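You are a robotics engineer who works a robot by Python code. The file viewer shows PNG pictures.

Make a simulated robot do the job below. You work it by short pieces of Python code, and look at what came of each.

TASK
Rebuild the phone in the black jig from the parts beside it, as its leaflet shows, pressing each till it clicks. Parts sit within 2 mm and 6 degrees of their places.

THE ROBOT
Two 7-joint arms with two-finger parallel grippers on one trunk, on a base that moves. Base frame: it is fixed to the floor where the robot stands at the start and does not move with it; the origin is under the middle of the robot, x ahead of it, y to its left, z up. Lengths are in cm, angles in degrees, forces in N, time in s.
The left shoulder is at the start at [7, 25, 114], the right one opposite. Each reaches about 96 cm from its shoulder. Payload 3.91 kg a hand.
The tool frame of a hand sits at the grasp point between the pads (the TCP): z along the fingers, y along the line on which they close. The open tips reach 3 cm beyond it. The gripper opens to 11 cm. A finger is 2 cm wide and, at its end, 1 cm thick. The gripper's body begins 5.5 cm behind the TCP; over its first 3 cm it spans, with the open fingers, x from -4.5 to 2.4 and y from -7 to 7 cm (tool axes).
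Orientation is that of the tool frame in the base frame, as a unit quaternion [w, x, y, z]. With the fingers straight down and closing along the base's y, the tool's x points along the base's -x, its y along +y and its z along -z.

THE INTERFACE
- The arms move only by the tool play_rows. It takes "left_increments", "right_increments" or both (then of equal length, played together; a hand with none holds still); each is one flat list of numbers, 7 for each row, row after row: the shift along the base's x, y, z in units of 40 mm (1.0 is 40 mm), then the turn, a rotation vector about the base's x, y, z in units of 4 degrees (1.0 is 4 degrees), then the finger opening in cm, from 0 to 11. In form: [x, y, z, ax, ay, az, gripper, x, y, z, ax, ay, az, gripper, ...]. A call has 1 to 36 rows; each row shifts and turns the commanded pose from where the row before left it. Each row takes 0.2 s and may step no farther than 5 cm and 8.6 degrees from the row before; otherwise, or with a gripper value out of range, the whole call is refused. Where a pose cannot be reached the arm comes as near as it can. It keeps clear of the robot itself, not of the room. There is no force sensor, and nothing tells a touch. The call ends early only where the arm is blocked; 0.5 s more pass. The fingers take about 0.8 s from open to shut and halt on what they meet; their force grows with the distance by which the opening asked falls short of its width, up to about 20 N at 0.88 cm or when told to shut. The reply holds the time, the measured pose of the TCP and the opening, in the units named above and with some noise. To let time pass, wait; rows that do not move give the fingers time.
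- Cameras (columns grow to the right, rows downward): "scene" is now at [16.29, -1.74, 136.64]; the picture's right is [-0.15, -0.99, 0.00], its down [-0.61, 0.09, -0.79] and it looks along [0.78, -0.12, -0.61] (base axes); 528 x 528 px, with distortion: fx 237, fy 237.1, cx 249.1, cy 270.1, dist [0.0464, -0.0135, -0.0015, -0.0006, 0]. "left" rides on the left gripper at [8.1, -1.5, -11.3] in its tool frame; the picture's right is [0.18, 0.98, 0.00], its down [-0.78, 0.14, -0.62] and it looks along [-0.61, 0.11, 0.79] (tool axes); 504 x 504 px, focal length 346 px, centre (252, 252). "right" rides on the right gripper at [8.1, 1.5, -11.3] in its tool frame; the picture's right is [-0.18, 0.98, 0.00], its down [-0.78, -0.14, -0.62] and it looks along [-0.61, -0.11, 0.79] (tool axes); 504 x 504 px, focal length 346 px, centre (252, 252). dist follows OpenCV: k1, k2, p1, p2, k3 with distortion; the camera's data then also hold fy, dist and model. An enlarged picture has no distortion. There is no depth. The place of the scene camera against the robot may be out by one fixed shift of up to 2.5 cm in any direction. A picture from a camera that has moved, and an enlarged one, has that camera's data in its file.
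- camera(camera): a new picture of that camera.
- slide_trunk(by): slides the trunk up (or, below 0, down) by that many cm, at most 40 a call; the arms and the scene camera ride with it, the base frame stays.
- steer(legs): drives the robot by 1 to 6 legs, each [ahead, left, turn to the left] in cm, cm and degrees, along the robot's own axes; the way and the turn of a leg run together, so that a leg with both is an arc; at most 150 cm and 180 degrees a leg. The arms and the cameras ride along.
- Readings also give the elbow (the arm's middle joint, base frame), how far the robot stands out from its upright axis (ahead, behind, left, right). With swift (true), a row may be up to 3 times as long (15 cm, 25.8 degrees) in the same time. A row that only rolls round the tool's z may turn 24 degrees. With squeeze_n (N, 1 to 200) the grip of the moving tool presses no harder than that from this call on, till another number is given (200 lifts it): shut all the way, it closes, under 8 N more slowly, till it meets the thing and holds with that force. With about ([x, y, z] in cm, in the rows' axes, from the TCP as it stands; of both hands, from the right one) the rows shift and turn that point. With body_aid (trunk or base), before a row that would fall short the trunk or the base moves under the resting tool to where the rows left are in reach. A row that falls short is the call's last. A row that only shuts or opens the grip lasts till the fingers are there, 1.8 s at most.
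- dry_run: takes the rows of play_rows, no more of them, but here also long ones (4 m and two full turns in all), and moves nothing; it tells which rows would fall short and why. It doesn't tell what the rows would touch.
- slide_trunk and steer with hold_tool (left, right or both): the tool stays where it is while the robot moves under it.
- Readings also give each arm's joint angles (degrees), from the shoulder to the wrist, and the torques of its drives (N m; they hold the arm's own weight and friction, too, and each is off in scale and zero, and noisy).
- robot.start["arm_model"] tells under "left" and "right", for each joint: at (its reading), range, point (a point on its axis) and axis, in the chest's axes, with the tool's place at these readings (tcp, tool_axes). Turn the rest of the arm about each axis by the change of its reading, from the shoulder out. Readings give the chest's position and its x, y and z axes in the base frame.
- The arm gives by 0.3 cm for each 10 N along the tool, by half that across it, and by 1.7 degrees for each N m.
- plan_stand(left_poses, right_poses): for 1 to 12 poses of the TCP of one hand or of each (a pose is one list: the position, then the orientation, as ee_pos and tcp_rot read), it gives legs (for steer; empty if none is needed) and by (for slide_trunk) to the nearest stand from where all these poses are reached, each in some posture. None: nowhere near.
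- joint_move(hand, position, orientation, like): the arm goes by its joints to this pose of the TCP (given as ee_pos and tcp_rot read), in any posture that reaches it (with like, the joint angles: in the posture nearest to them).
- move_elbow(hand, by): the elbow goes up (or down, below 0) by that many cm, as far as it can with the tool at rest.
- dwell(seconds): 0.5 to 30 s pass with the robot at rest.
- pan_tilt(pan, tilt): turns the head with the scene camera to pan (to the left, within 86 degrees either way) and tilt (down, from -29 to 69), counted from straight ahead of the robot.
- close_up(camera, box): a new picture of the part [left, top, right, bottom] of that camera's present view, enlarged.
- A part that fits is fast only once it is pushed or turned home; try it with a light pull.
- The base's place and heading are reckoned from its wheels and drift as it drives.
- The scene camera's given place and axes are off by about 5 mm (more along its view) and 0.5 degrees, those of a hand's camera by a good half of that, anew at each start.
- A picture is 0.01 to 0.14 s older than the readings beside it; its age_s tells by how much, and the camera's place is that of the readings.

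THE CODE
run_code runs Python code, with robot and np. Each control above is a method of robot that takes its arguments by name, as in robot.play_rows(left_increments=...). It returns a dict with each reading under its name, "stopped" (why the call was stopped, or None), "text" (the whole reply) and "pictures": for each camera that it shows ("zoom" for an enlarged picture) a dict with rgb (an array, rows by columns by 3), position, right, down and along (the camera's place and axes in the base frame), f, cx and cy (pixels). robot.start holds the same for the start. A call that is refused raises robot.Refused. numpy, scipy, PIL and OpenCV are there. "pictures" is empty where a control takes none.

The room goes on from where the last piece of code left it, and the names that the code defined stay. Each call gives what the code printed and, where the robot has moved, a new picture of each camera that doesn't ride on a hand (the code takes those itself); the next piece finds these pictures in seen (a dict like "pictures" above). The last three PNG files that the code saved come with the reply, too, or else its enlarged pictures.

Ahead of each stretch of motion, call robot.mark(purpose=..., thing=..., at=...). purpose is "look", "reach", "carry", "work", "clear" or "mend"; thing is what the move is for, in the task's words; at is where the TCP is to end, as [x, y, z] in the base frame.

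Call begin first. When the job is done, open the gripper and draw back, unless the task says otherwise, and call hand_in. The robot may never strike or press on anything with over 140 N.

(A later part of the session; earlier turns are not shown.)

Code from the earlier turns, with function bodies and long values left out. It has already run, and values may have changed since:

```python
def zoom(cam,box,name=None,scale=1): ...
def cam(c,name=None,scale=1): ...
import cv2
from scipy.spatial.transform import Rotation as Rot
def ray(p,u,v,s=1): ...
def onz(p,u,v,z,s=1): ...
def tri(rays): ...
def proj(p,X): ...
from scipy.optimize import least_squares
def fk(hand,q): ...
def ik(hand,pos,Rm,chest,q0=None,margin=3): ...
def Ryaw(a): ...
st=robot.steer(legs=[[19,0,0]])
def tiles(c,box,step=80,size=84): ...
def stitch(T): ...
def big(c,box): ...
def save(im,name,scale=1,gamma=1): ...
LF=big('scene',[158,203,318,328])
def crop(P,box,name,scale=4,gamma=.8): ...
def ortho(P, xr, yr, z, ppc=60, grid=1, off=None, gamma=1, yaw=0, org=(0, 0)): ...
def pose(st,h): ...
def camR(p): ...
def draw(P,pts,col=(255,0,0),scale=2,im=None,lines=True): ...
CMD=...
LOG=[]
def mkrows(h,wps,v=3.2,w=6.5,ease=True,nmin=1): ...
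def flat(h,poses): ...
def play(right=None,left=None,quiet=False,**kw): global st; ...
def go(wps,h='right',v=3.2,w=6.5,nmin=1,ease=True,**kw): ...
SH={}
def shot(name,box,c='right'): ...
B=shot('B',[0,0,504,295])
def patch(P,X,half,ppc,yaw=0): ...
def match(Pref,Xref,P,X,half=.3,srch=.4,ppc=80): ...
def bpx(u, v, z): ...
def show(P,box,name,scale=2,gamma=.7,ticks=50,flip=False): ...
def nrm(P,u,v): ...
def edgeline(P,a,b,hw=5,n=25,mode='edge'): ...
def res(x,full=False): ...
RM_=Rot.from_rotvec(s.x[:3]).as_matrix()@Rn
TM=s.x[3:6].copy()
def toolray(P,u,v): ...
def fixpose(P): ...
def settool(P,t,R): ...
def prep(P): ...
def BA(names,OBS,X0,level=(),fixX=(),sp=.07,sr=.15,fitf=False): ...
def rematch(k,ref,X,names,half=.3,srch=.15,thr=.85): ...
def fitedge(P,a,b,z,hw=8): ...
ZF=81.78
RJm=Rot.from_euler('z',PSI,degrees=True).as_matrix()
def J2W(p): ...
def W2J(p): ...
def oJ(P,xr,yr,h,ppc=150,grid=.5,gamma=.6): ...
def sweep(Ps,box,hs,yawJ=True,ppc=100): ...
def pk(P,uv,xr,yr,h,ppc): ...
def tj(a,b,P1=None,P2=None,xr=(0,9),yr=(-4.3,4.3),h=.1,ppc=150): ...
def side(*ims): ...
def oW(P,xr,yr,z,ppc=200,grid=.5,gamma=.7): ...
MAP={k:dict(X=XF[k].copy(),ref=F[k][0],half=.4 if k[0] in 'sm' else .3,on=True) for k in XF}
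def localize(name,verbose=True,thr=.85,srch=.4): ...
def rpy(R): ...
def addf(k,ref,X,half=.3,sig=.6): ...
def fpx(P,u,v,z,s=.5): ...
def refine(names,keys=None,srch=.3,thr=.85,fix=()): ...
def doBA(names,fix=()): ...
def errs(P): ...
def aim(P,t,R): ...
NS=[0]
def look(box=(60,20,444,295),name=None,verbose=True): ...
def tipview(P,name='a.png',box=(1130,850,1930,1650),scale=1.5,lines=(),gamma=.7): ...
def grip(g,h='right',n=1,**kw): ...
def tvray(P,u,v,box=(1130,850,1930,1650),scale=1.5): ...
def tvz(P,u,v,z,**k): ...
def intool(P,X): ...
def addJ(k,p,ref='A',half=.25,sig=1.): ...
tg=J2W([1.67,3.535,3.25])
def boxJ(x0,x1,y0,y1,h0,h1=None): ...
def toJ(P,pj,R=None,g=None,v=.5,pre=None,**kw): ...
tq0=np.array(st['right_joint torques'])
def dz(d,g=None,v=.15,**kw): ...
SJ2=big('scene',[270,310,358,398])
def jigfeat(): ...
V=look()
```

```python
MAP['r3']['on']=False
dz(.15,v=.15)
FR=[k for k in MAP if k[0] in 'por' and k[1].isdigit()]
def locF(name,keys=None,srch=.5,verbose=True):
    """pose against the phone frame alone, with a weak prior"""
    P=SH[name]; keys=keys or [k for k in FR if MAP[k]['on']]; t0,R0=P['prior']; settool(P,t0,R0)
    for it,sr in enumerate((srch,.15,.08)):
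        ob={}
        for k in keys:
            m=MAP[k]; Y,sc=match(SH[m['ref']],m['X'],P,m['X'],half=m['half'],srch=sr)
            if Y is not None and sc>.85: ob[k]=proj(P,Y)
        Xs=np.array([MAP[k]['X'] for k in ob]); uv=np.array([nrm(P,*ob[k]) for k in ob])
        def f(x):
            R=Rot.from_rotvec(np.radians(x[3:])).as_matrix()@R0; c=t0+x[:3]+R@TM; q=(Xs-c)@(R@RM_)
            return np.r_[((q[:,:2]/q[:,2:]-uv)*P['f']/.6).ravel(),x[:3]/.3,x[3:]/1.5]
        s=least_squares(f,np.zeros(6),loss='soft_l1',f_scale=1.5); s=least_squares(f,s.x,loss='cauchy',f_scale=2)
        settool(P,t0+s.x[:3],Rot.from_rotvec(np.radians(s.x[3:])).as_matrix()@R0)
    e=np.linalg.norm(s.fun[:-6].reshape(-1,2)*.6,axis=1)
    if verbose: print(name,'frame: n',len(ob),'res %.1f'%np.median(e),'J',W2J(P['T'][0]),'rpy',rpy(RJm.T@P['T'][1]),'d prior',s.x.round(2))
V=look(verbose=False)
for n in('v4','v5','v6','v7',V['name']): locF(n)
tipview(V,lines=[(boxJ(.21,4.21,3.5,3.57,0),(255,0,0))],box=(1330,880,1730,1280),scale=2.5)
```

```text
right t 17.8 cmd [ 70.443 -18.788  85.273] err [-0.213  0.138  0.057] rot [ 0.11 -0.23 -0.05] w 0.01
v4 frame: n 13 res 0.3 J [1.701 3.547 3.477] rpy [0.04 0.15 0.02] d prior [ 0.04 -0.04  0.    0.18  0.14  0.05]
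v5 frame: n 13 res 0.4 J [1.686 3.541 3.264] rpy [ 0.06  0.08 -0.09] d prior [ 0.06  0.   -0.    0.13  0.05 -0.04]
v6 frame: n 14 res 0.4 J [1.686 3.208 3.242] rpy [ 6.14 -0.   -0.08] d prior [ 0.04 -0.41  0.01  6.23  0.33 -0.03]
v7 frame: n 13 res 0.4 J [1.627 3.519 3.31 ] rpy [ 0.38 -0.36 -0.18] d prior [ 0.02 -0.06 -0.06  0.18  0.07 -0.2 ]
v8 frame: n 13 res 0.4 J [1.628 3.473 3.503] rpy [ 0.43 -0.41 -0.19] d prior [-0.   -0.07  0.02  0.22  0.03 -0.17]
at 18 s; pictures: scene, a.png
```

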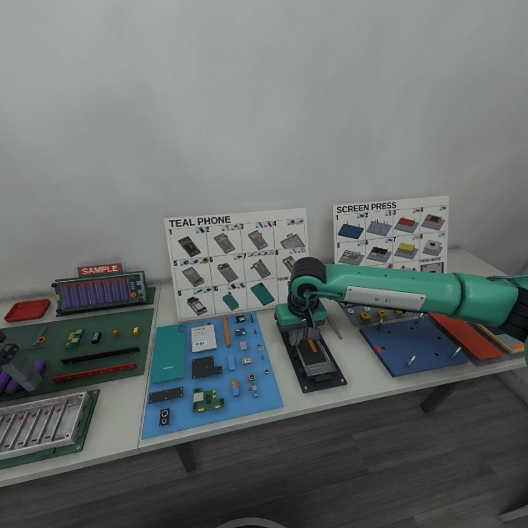

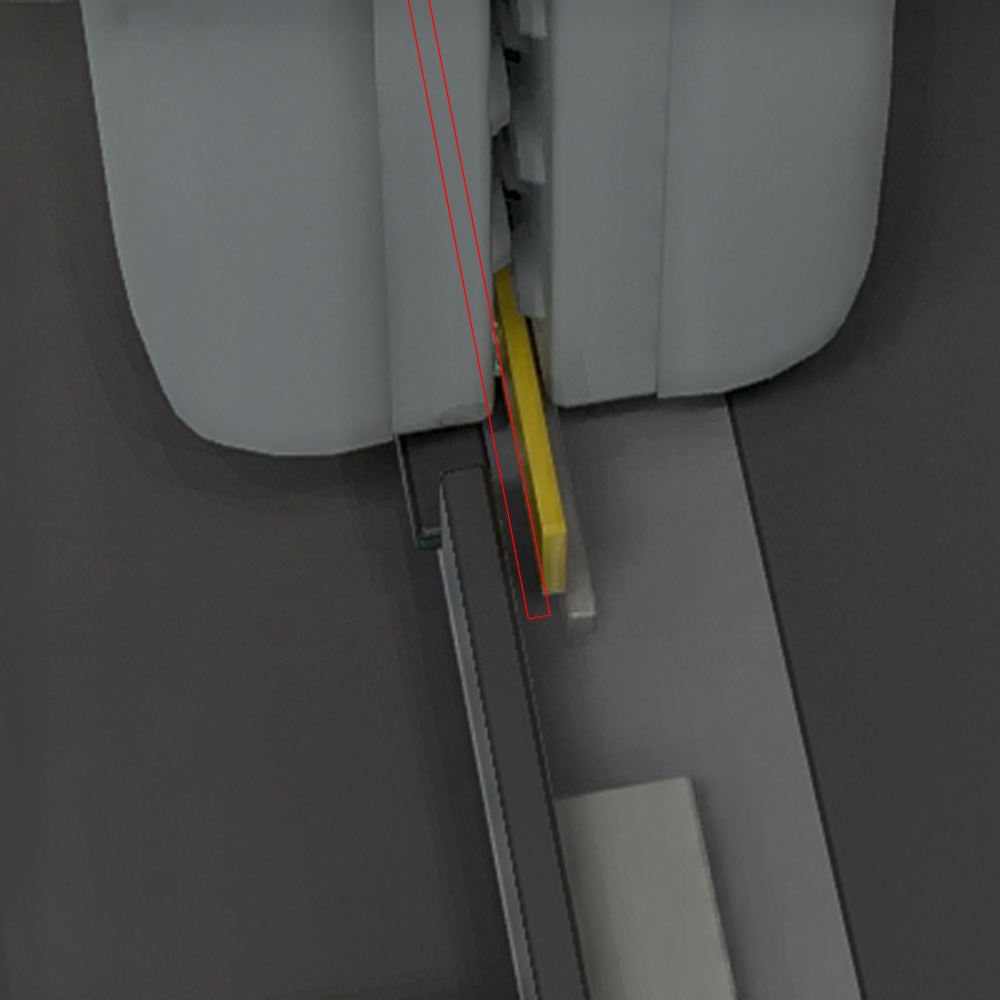

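```python
FRAME=[(-8.0,8.2,-3.8,3.8),(2.75,2.87,-3.19,3.19),(3.11,3.31,-1.99,1.99),(6.48,6.68,-1.48,3.19),(7.48,7.68,1.61,3.19),(6.05,6.27,-3.3,-1.88),(4.98,6.05,-2.01,-1.88),(4.98,6.05,-3.3,-3.08),(7.02,7.135,-1.5,1.1),(-4.895,2.31,-2.8,2.8),(-1.87,2.31,-1.6,-.6),(-5.45,-5.34,-3.19,3.19)]
def leafJ(pairs,xr,yr,ppc=70,rects=(),affine=True):
    src=np.array([p for p,_ in pairs],np.float32); dst=np.array([q for _,q in pairs],np.float32)
    Hm=np.vstack([np.linalg.lstsq(np.c_[src,np.ones(len(src))],dst,rcond=None)[0].T,[0,0,1]]) if affine else cv2.findHomography(src,dst)[0]
    print('fit',(cv2.perspectiveTransform(src[None],Hm)[0]-dst).round(1).tolist())
    H=int((xr[1]-xr[0])*ppc); W=int((yr[1]-yr[0])*ppc)
    X,Y=np.meshgrid(xr[1]-(np.arange(H)+.5)/ppc,yr[1]-(np.arange(W)+.5)/ppc,indexing='ij')
    uv=cv2.perspectiveTransform(np.stack([X,Y],-1).astype(np.float32),Hm)-.5
    im=cv2.remap(LF['rgb'],uv[...,0],uv[...,1],cv2.INTER_CUBIC); im=(255*(im/255.)**.8).astype(np.uint8)
    for rs,col in((FRAME,(0,90,255)),(rects,(255,0,0))):
        for x0,x1,y0,y1 in rs: cv2.rectangle(im,(int((yr[1]-y0)*ppc),int((xr[1]-x0)*ppc)),(int((yr[1]-y1)*ppc),int((xr[1]-x1)*ppc)),col,1)
    return im
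fb=lambda u,v:(520+u/3.5,80+v/3.5)
fc=lambda u,v:(110+u/3.5,320+v/3.5)
p4=[((3.21,-1.99),fb(1115,590)),((4.98,-1.95),fb(1073,527)),((6.27,-1.88),fb(1040,484)),((6.27,-3.3),fb(1105,455)),((6.58,-1.48),fb(1016,483)),((6.58,3.19),fb(808,583)),((7.58,1.61),fb(855,516))]
i4=leafJ(p4,(0,9),(-4.5,4.5),rects=[(3.02,4.22,-3.5,-2.3),(1.02,4.22,-3.57,-3.5)])
p5=[((2.31,-.6),fc(329,376)),((2.31,-1.6),fc(356,364)),((-1.87,-1.6),fc(418,449)),((-1.87,-.6),fc(391,461)),((2.31,2.8),fc(234,423)),((2.31,-2.8),fc(389,349)),((6.58,3.19),fc(160,340)),((6.27,-1.88),fc(298,285))]
i5=leafJ(p5,(0,9),(-4.5,4.5),rects=[(3.01,4.21,2.3,3.5),(.21,4.21,3.5,3.57),(3.02,4.22,-3.5,-2.3)])
save(side(i4,i5),'a.png')
```

```text
fit [[0.0, -0.30000001192092896], [0.0, 0.4000000059604645], [0.20000000298023224, 0.30000001192092896], [-0.20000000298023224, -0.20000000298023224], [-0.0, -0.0], [-0.10000000149011612, 0.20000000298023224], [0.10000000149011612, -0.30000001192092896]]
fit [[-0.5, 0.5], [-0.4000000059604645, 0.30000001192092896], [0.30000001192092896, -0.20000000298023224], [0.20000000298023224, -0.0], [0.30000001192092896, -0.5], [-0.5, 0.20000000298023224], [-0.30000001192092896, 0.4000000059604645], [0.8999999761581421, -0.699999988079071]]
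at 18 s; pictures: a.png
```

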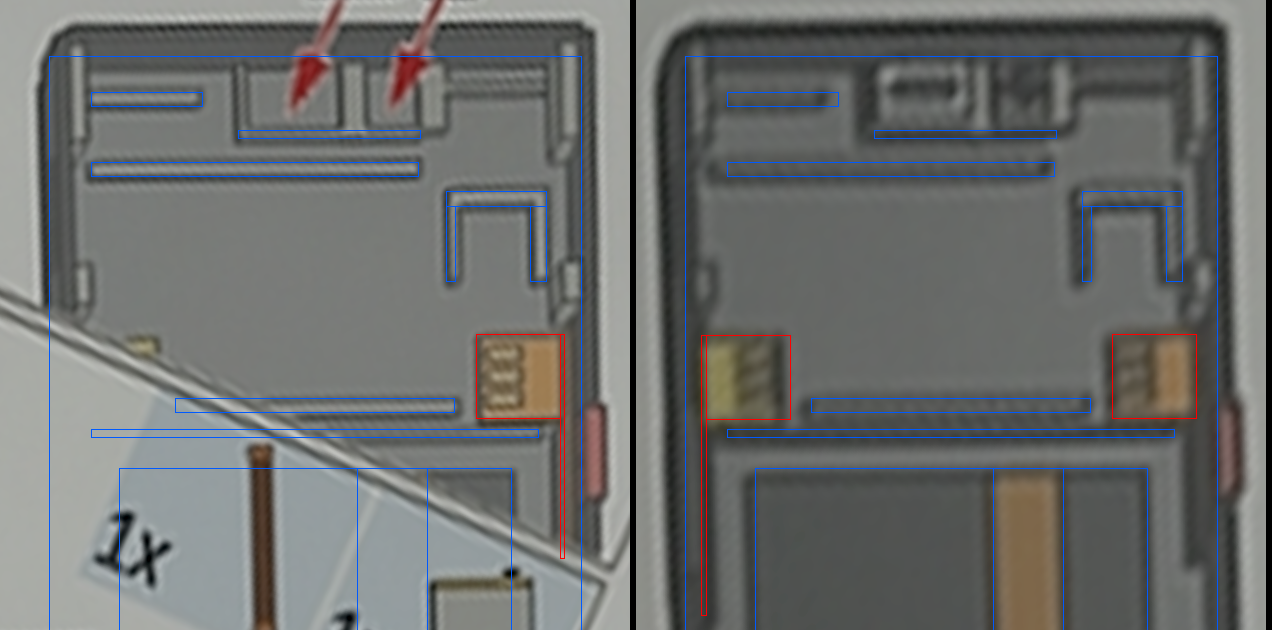

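```python
robot.mark(purpose="mend",thing="press the yellow side-key flex home again",at=tg.round(2).tolist())
toJ(V,[1.67,3.55,3.36],v=.15,squeeze_n=12)
V=look(verbose=False); locF(V['name'])
Tj=W2J(V['T'][0]+V['T'][1]@np.array([0,-.015,3.255])); print('strip',Tj)
if abs(Tj[1]-3.535)<.045:
    dz(-.3,v=.15)
    V=look(verbose=False); locF(V['name']); print(W2J(V['T'][0]+V['T'][1]@np.array([0,-.015,3.255])), V['T'][0]-V['cmd'][0])
tipview(V,lines=[(boxJ(.21,4.21,3.5,3.57,0),(255,0,0))],box=(1330,880,1730,1280),scale=2.5)
```

```text
right t 18.5 cmd [ 70.481 -18.709  85.131] err [-0.131  0.179  0.069] rot [ 0.2  -0.05 -0.35] w 0.01
v9 frame: n 13 res 0.4 J [1.714 3.591 3.416] rpy [-0.03  0.25 -0.33] d prior [ 0.08 -0.11 -0.02  0.12  0.07 -0.26]
strip [1.699 3.575 0.161]
right t 19.4 cmd [ 70.481 -18.709  84.831] err [-0.141  0.009  0.239] rot [ 0.21 -0.16 -0.35] w 0.01
v10 frame: n 13 res 0.4 J [1.704 3.564 3.267] rpy [ 0.02  0.2  -0.31] d prior [-0.03 -0.08 -0.04  0.19  0.11 -0.26]
[1.693 3.55  0.012] [-0.07   0.009  0.217]
at 19 s; pictures: scene, a.png
```

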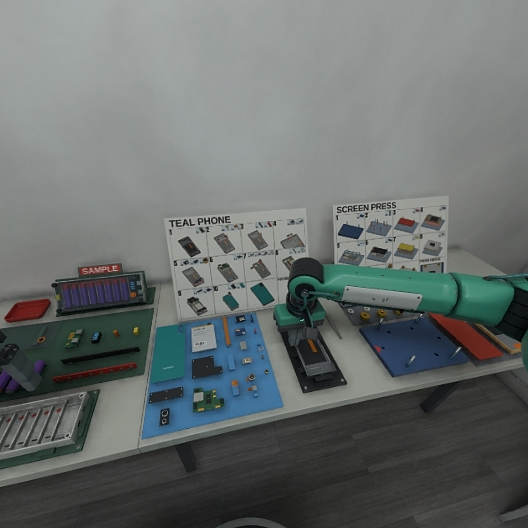

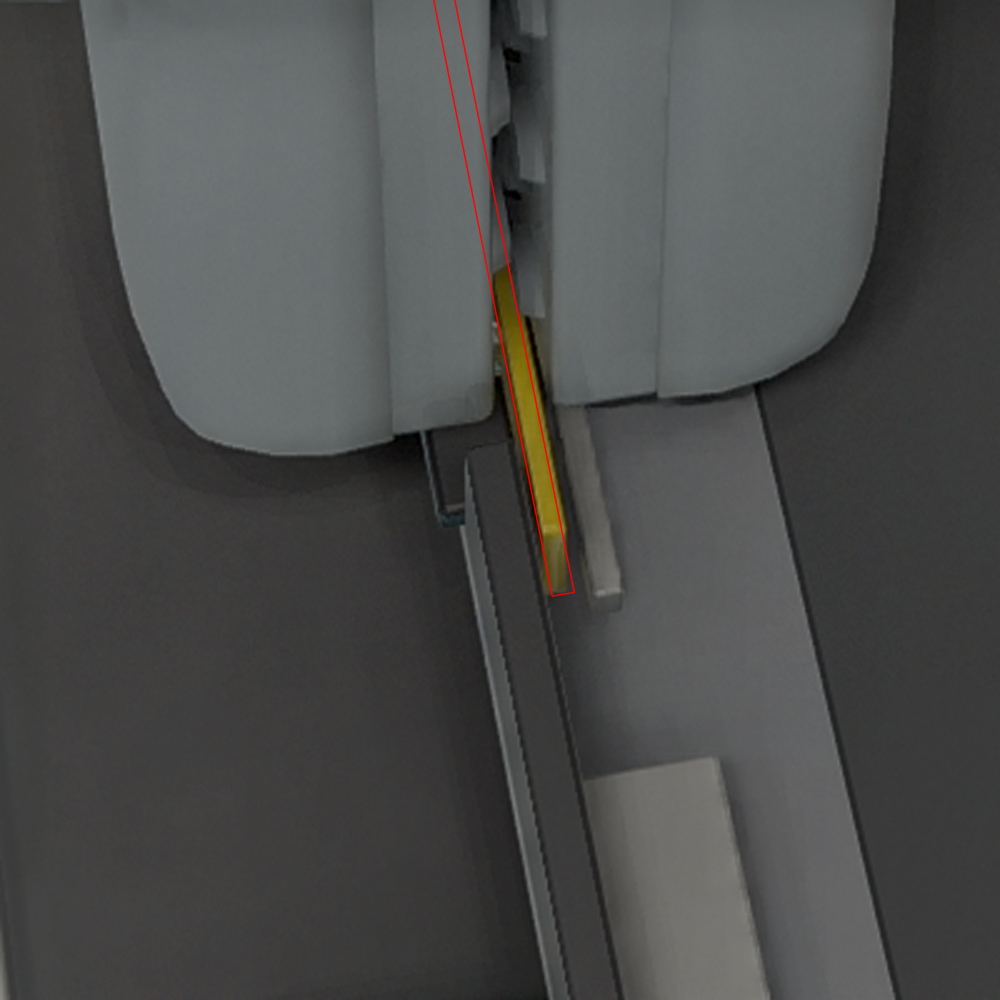

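```python
def lookF(box=(150,20,444,295),verbose=True):
    NS[0]+=1; name='v%d'%NS[0]; P=shot(name,list(box)); P['name']=name; prep(P); locF(name,verbose=verbose); return P
dz(-.06)
V=lookF(); print(W2J(V['T'][0]+V['T'][1]@np.array([0,-.015,3.255])), V['T'][0]-V['cmd'][0])
i1=tipview(V,None,lines=[(boxJ(.21,4.21,3.5,3.57,0),(255,0,0))],box=(1380,930,1680,1230),scale=2.2)
dz(.45,v=.15,squeeze_n=2)
V=lookF(); print(W2J(V['T'][0]+V['T'][1]@np.array([0,-.015,3.255])), V['T'][0]-V['cmd'][0])
i2=tipview(V,None,lines=[(boxJ(.21,4.21,3.5,3.57,0),(255,0,0))],box=(1380,930,1680,1230),scale=2.2)
save(side(i1,i2),'a.png')
```

```text
right t 19.7 cmd [ 70.481 -18.709  84.771] err [-0.141  0.009  0.289] rot [ 0.21 -0.16 -0.35] w 0.01
v11 frame: n 7 res 0.3 J [1.701 3.555 3.268] rpy [ 0.18  0.11 -0.32] d prior [-0.03 -0.08 -0.03  0.35  0.04 -0.27]
[1.695 3.551 0.013] [-0.072 -0.     0.277]
right t 20.8 cmd [ 70.481 -18.709  85.221] err [-0.011  0.069 -0.131] rot [ 0.2  -0.05 -0.35] w 0.01
v12 frame: n 7 res 0.2 J [1.69  3.557 3.389] rpy [-0.    0.18 -0.33] d prior [-0.01 -0.11  0.04  0.14  0.01 -0.3 ]
[1.679 3.542 0.134] [-0.083  0.001 -0.051]
at 21 s; pictures: scene, a.png
```

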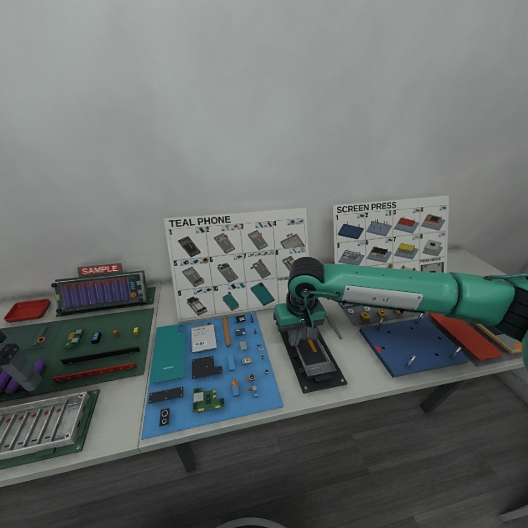

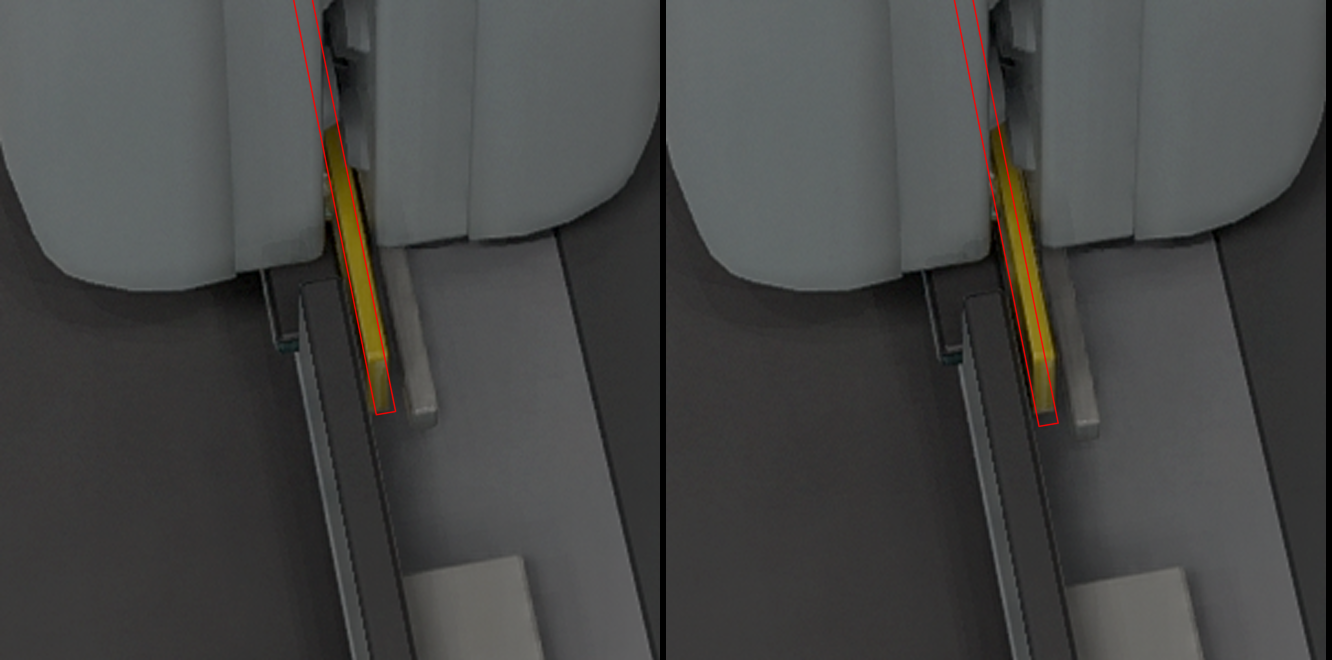

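```python
robot.mark(purpose="work",thing="press the yellow side-key flex home on its tab",at=J2W([4.0,3.56,3.06]).round(2).tolist())
dz(-.22,v=.15)
grip(1.0)
c=CMD['right'][0]
go([(c+RJm@[2.3,0,.1],None,None)],v=1.0)
V=lookF((60,20,444,295))
tipview(V,lines=[(boxJ(.21,4.21,3.5,3.57,0),(255,0,0)),(boxJ(3.01,4.21,2.3,3.5,.06),(255,0,0))],box=(1230,500,1830,1400),scale=1.4)
```

```text
right t 21.7 cmd [ 70.481 -18.709  85.001] err [-0.171  0.109  0.009] rot [ 0.21 -0.16 -0.35] w 0.01
right t 22.3 cmd [ 70.481 -18.709  85.001] err [-0.261  0.049 -0.031] rot [ 0.09 -0.05 -0.35] w 1.02
right t 23.5 cmd [ 72.778 -18.594  85.101] err [-2.118  0.104 -0.251] rot [-0.24  3.49 -0.36] w 1.03
v13 frame: n 15 res 0.4 J [1.976 3.725 3.137] rpy [-0.4   3.68  0.41] d prior [-0.04 -0.08 -0.02  0.01 -0.03  0.5 ]
at 24 s; pictures: scene, a.png
```

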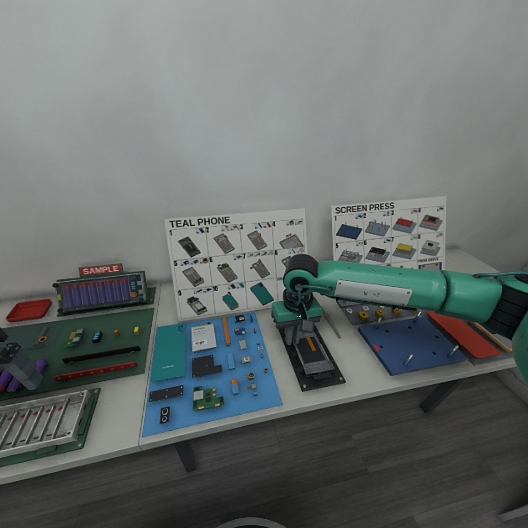

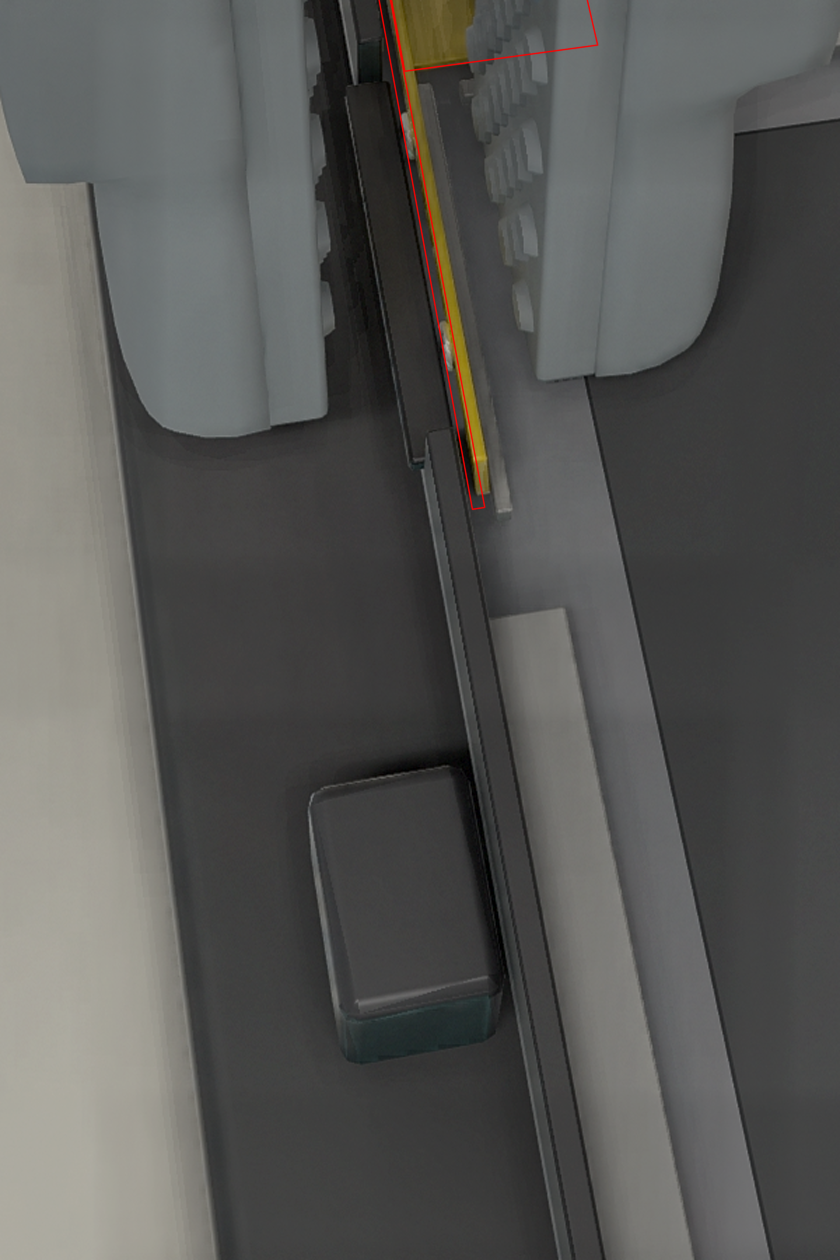

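```python
print(st['text']); print(np.array(st['right_joint torques'])-tq0)
robot.mark(purpose="mend",thing="free the caught finger",at=J2W([1.7,3.56,3.4]).round(2).tolist())
c=CMD['right'][0]
go([(c+RJm@[-2.3,0,.05],None,None)],v=.8)
print(st['text'])
V=lookF((60,20,444,295))
tipview(V,lines=[(boxJ(.21,4.21,3.5,3.57,0),(255,0,0)),(boxJ(3.01,4.21,2.3,3.5,.06),(255,0,0))],box=(1230,800,1830,1600),scale=1.5)
```

```text
time: 23.5
left_ee_pos: [57.47, 34.12, 102.18]
left_tcp_rot: [0.001, 0.001, 1.0, 0.0]
left_width: 10.99
left_joint angles: [88.4, 77.7, -74.7, 134.0, 99.5, -100.2, 57.1]
left_joint torques: [7.88, -0.17, 11.11, -1.04, 0.21, -0.08, -0.02]
left_elbow: [36.16, 63.69, 114.13]
right_ee_pos: [70.66, -18.49, 84.85]
right_tcp_rot: [-0.032, -0.024, 0.999, -0.004]
right_width: 1.03
right_joint angles: [74.7, 43.5, -86.6, 109.2, -99.6, 89.0, -117.1]
right_joint torques: [35.57, 3.06, 20.46, -13.09, -9.43, -4.81, -0.37]
right_elbow: [54.84, -51.35, 106.35]
right joints allow a turn about the tool's z of: [300.0, -50.0]
trunk travel left (down, up): [-57.5, 36.5]
robot x, y, heading: [18.77, -0.05, -0.1]
stands out: [58.4, 29.0, 71.2, 58.1]
chest position: [18.61, 0.0, 114.07]
chest axes: [[1.0, -0.0015, 0.0027], [0.0015, 1.0, -0.0004], [-0.0027, 0.0004, 1.0]]
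head pan, tilt: [-8.8, 37.7]
[ 15.55   1.4   10.68 -16.    -9.44  -4.79  -0.46]
right t 25.0 cmd [ 70.481 -18.709  85.151] err [-0.011  0.109 -0.081] rot [-0.03  0.06 -0.35] w 1.02
time: 25.0
left_ee_pos: [57.88, 34.02, 102.09]
left_tcp_rot: [-0.002, 0.001, 1.0, 0.0]
left_width: 10.99
left_joint angles: [88.4, 78.0, -74.6, 134.5, 99.4, -100.0, 57.2]
left_joint torques: [7.12, 0.05, 11.84, -1.2, 0.22, -0.24, -0.09]
left_elbow: [36.07, 63.8, 114.49]
right_ee_pos: [70.47, -18.6, 85.07]
right_tcp_rot: [-0.002, -0.024, 1.0, -0.003]
right_width: 1.02
right_joint angles: [75.1, 45.2, -87.2, 113.3, -102.8, 87.2, -114.6]
right_joint torques: [19.24, 2.32, 9.99, 3.1, -0.16, -0.13, 0.06]
right_elbow: [54.27, -52.05, 106.82]
right joints allow a turn about the tool's z of: [300.0, -50.0]
trunk travel left (down, up): [-57.5, 36.5]
robot x, y, heading: [18.57, -0.22, 0.1]
stands out: [56.5, 29.0, 71.3, 58.9]
chest position: [19.31, -0.03, 114.14]
chest axes: [[1.0, -0.0007, -0.003], [0.0007, 1.0, -0.0006], [0.003, 0.0006, 1.0]]
head pan, tilt: [-8.8, 37.7]
v14 frame: n 14 res 0.4 J [1.643 3.673 3.316] rpy [-0.25  0.31  0.51] d prior [-0.09  0.04 -0.04  0.05  0.08  0.6 ]
at 25 s; pictures: scene, a.png
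```

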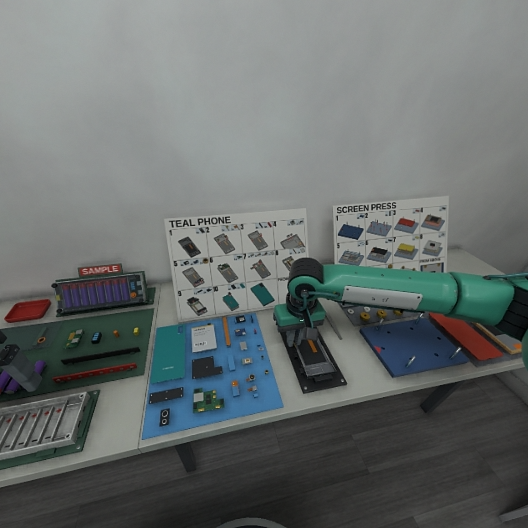

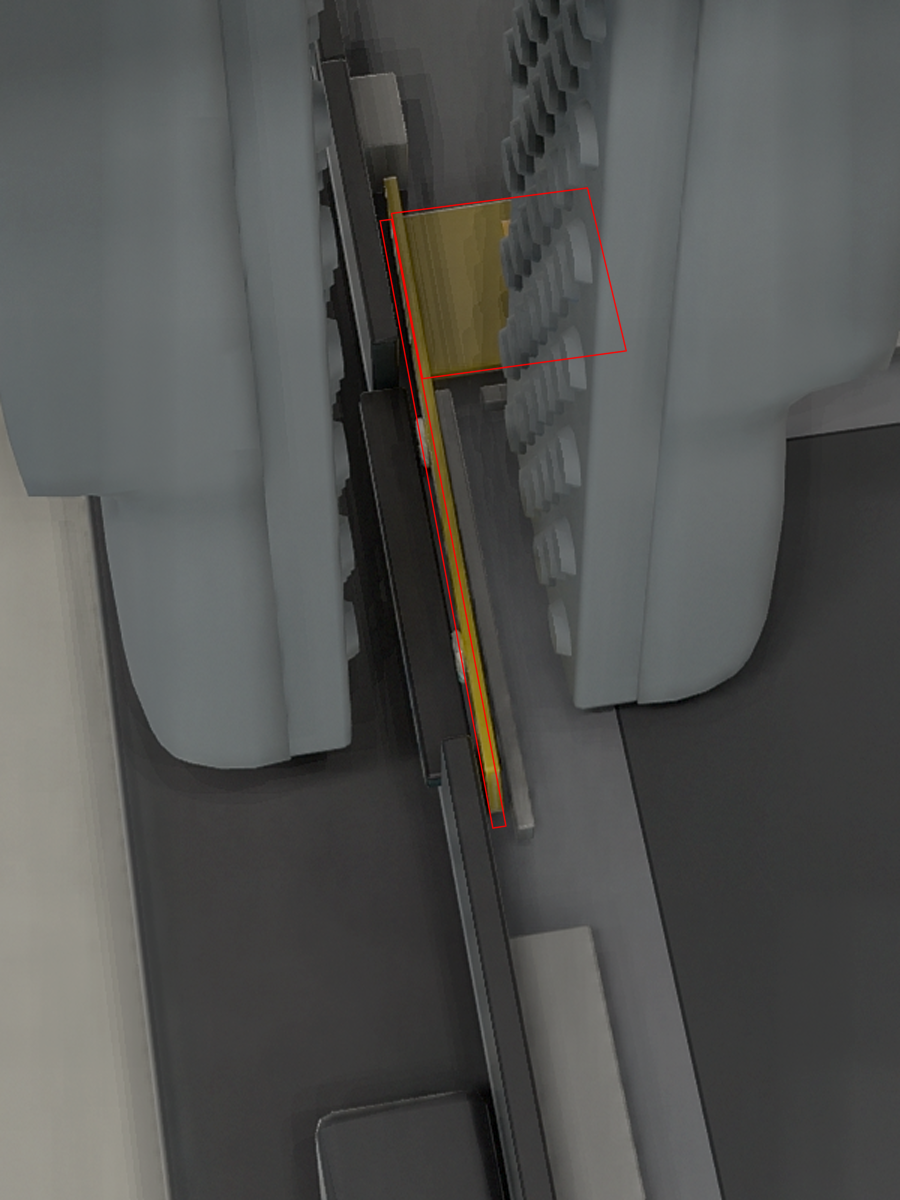

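```python
kw=dict(box=(1230,800,1830,1600),scale=1.5)
for nm,(u,v,h) in {'far top':(391,179,.42),'near top':(492,769,.42),'near bot':(497,813,0),'tab far':(450,207,.05),'tab near':(465,372,.05)}.items(): print(nm,W2J(tvz(V,u,v,ZF+h,**kw)))
i1=tipview(V,None,box=(1440,1000,1560,1160),scale=6,gamma=.55); i2=tipview(V,None,box=(1510,1330,1630,1520),scale=6,gamma=.55)
save(side(i1,i2),'a.png')
for t,c,s_ in LOG[-12:]: print(t,(np.array(s_['right_ee_pos'])-c['right'][0]),s_['right_joint torques'])
```

```text
far top [4.198 3.5   0.42 ]
near top [0.341 3.557 0.42 ]
near bot [0.291 3.534 0.   ]
tab far [4.209 3.144 0.05 ]
tab near [3.022 3.25  0.05 ]
14.9 [-0.063  0.098  0.167] [18.11, 3.15, 8.3, 3.07, -0.09, 0.0, -0.03]
15.7 [-0.073  0.128  0.317] [16.27, 2.82, 6.86, 1.91, -0.07, 0.14, 0.03]
17.1 [-0.143  0.088  0.027] [19.58, 2.36, 9.86, 3.47, -0.01, -0.07, 0.08]
17.8 [-0.213  0.138  0.057] [20.24, 1.67, 9.44, 3.01, -0.01, 0.06, 0.09]
18.5 [-0.131  0.179  0.069] [20.4, 2.59, 9.84, 3.24, 0.03, 0.06, 0.02]
19.4 [-0.141  0.009  0.239] [18.84, 1.56, 8.33, 2.42, -0.03, -0.12, -0.02]
19.7 [-0.141  0.009  0.289] [16.77, 2.92, 7.36, 2.67, -0.09, 0.04, 0.03]
20.8 [-0.011  0.069 -0.131] [20.36, 2.88, 9.67, 3.27, 0.09, -0.03, 0.01]
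21.7 [-0.171  0.109  0.009] [19.61, 1.86, 9.15, 2.99, 0.0, -0.12, 0.12]
22.3 [-0.261  0.049 -0.031] [19.42, 2.79, 9.27, 2.85, -0.02, -0.07, 0.08]
23.5 [-2.118  0.104 -0.251] [35.57, 3.06, 20.46, -13.09, -9.43, -4.81, -0.37]
25.0 [-0.011  0.109 -0.081] [19.24, 2.32, 9.99, 3.1, -0.16, -0.13, 0.06]
at 25 s; pictures: a.png
```

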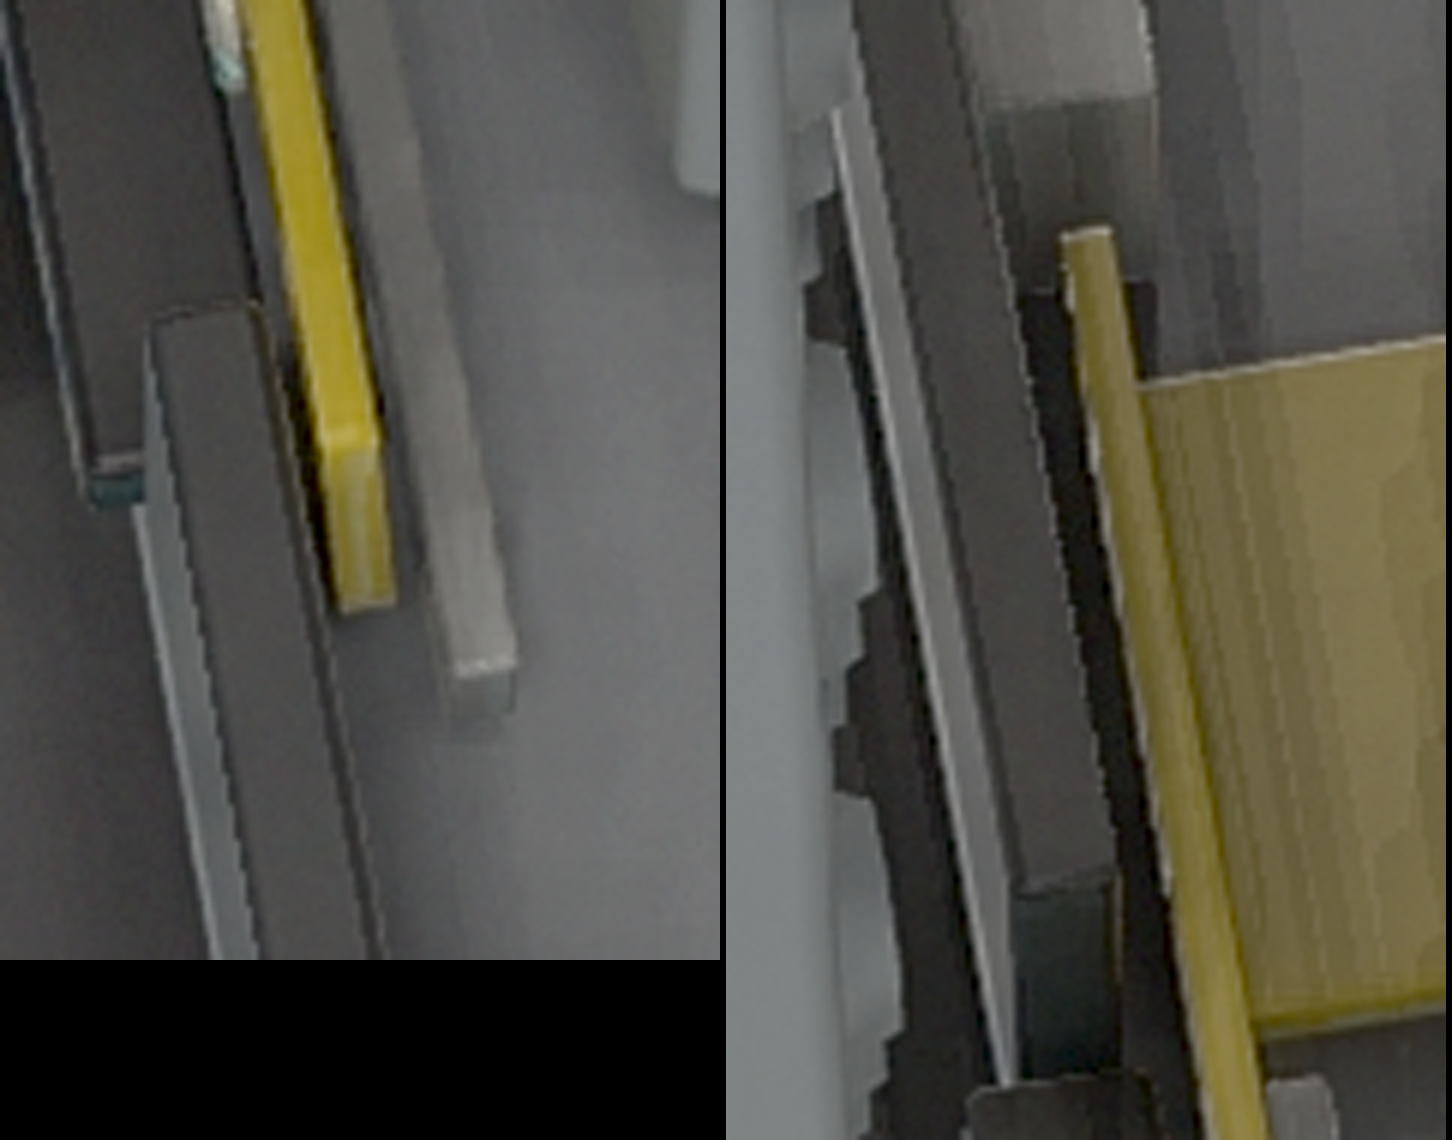

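```python
robot.mark(purpose="work",thing="press the yellow side-key flex home on its tab",at=J2W([4.02,3.58,3.07]).round(2).tolist())
c=CMD['right'][0]
toJ(V,[4.04,3.58,3.42],pre=[(c+[0,0,.55],None,None),(c+RJm@[2.3,-.08,.6],None,None)],v=.9)
V=lookF((60,20,444,295))
tipview(V,lines=[(boxJ(.21,4.21,3.5,3.57,0),(255,0,0)),(boxJ(3.01,4.21,2.3,3.5,.06),(255,0,0))],box=(1230,550,1830,1450),scale=1.4)
```

```text
right t 26.4 cmd [ 72.88  -18.682  85.254] err [-0.19   0.152 -0.004] rot [ 0.06 -0.09 -0.19] w 1.02
v15 frame: n 12 res 0.5 J [3.993 3.541 3.427] rpy [-0.   -0.16  0.03] d prior [-0.07 -0.05 -0.03 -0.05  0.04  0.51]
at 26 s; pictures: scene, a.png
```

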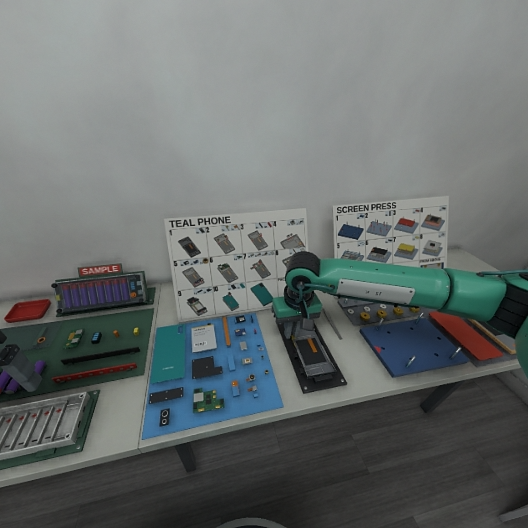

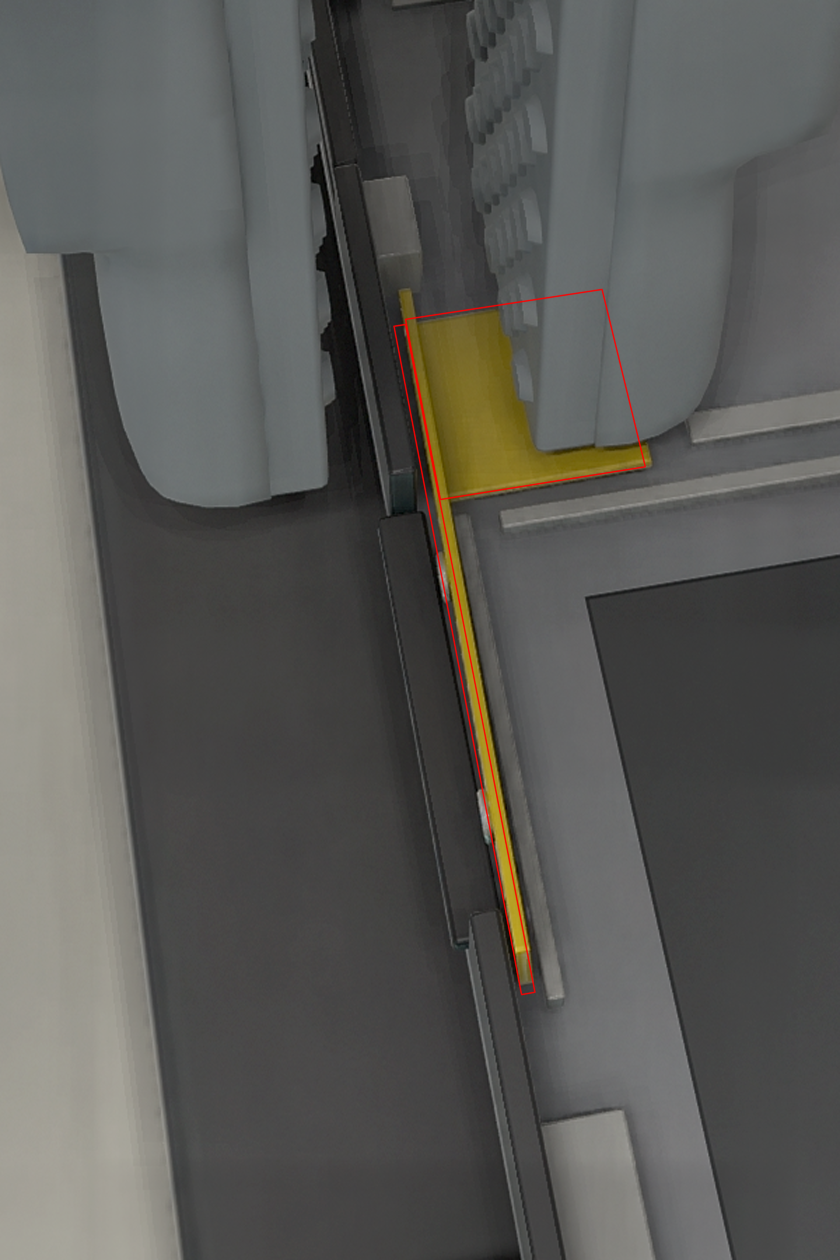

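```python
dz(-.48,v=.15)
V=lookF((60,20,444,295)); print(V['T'][0]-V['cmd'][0], st['right_joint torques'])
LY=[(boxJ(.21,4.21,3.5,3.57,0),(255,0,0)),(boxJ(3.01,4.21,2.3,3.5,.06),(255,0,0))]
tipview(V,lines=LY,box=(1280,650,1730,1400),scale=1.7)
```

```text
right t 27.6 cmd [ 72.88  -18.682  84.774] err [0.01  0.122 0.106] rot [ 0.06 -0.09 -0.19] w 1.03
v16 frame: n 12 res 0.6 J [4.023 3.587 3.115] rpy [ 0.04 -0.19  0.06] d prior [-0.11  0.02 -0.05  0.01  0.    0.53]
[-0.153  0.121  0.12 ] [18.38, 2.25, 8.14, 2.94, -0.05, -0.08, 0.09]
at 28 s; pictures: scene, a.png
```

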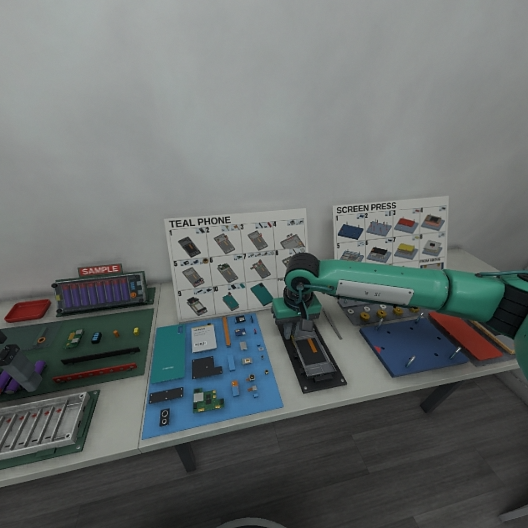

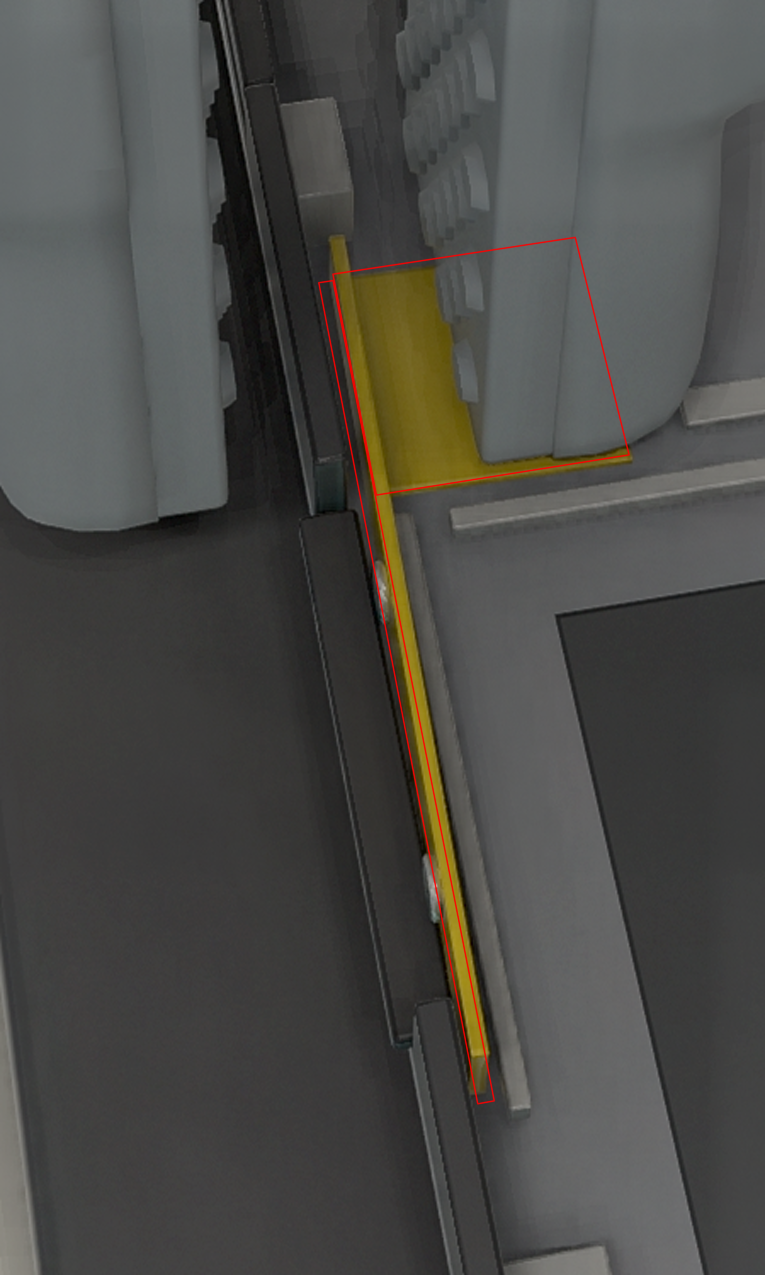

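```python
k14=dict(box=(1230,800,1830,1600),scale=1.5); k15=dict(box=(1230,550,1830,1450),scale=1.4); k16=dict(box=(1280,650,1730,1400),scale=1.7)
for nm,a,b,c in(('near top',(492.5,769),(523,949),(479,1052)),('near bot',(497,813),(526,983),(479,1093)),('far top',(391,179),(405.5,290),(337,237)),('rib',(526,828),(556,998),(520,1107))):
    r=[tvray(SH['v14'],*a,**k14),tvray(SH['v15'],*b,**k15),tvray(SH['v16'],*c,**k16)]
    print(nm,W2J(tri(r[:2])[0]),W2J(tri([r[0],r[2]])[0]))
ims=[]
for n in('v14','v15','v16'): ims.append(oJ(SH[n],(-.1,1.3),(3.2,4),.42,500,grid=.1,gamma=.55))
save(side(*ims),'a.png')
```

```text
near top [0.218 3.579 0.673] [0.153 3.595 0.808]
near bot [0.209 3.551 0.176] [0.171 3.569 0.257]
far top [4.195 3.5   0.424] [4.187 3.492 0.436]
rib [0.123 3.411 0.13 ] [0.134 3.41  0.106]
at 28 s; pictures: a.png
```

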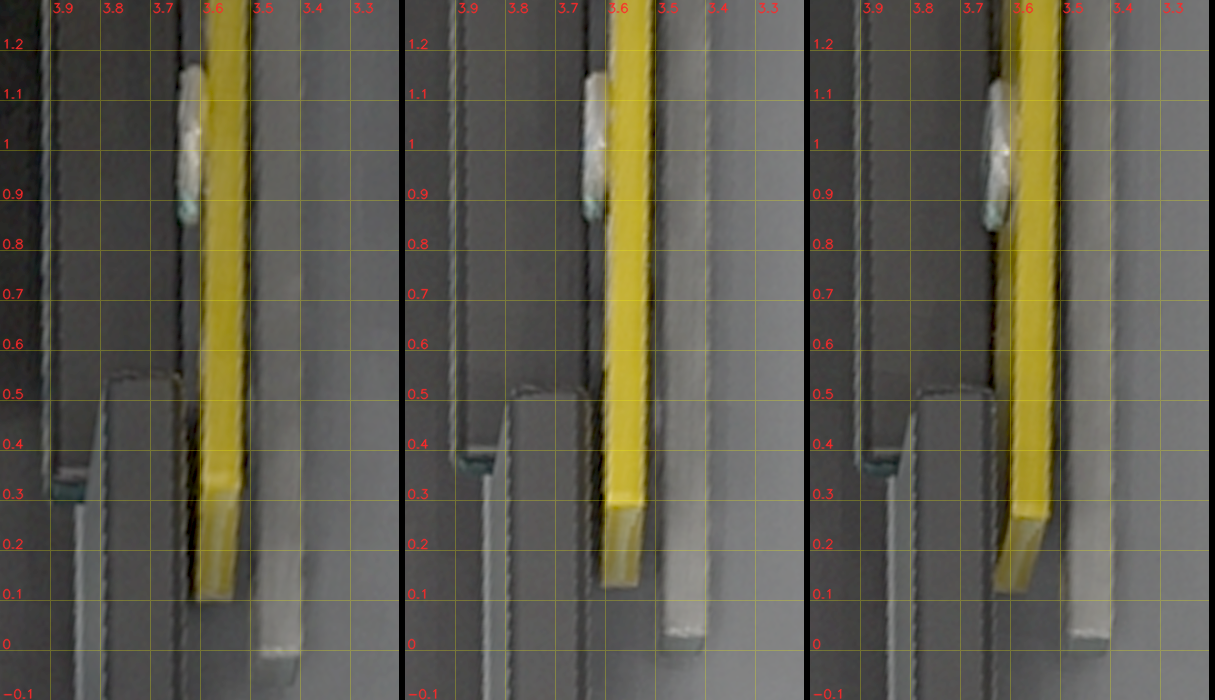

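```python
dz(-.22,v=.15)
V=lookF((60,20,444,295)); print(V['T'][0]-V['cmd'][0], st['right_joint torques'])
i1=tipview(V,None,lines=LY,box=(1280,650,1730,1400),scale=1.5)
save(side(i1,oJ(V,(-.1,1.9),(3.2,4),.42,500,grid=.1,gamma=.55),oJ(SH['v16'],(2.7,4.7),(3.2,4),.42,500,grid=.1,gamma=.55),oJ(V,(2.7,4.7),(3.2,4),.42,500,grid=.1,gamma=.55)),'a.png')
```

```text
right t 28.3 cmd [ 72.88  -18.682  84.554] err [0.01  0.132 0.306] rot [ 0.06 -0.09 -0.19] w 1.03
v17 frame: n 12 res 0.6 J [4.018 3.595 3.097] rpy [ 0.02 -0.27  0.05] d prior [-0.11  0.02 -0.04  0.03 -0.05  0.52]
[-0.159  0.129  0.323] [17.03, 2.36, 6.84, 2.31, 0.03, -0.21, -0.01]
at 28 s; pictures: scene, a.png
```

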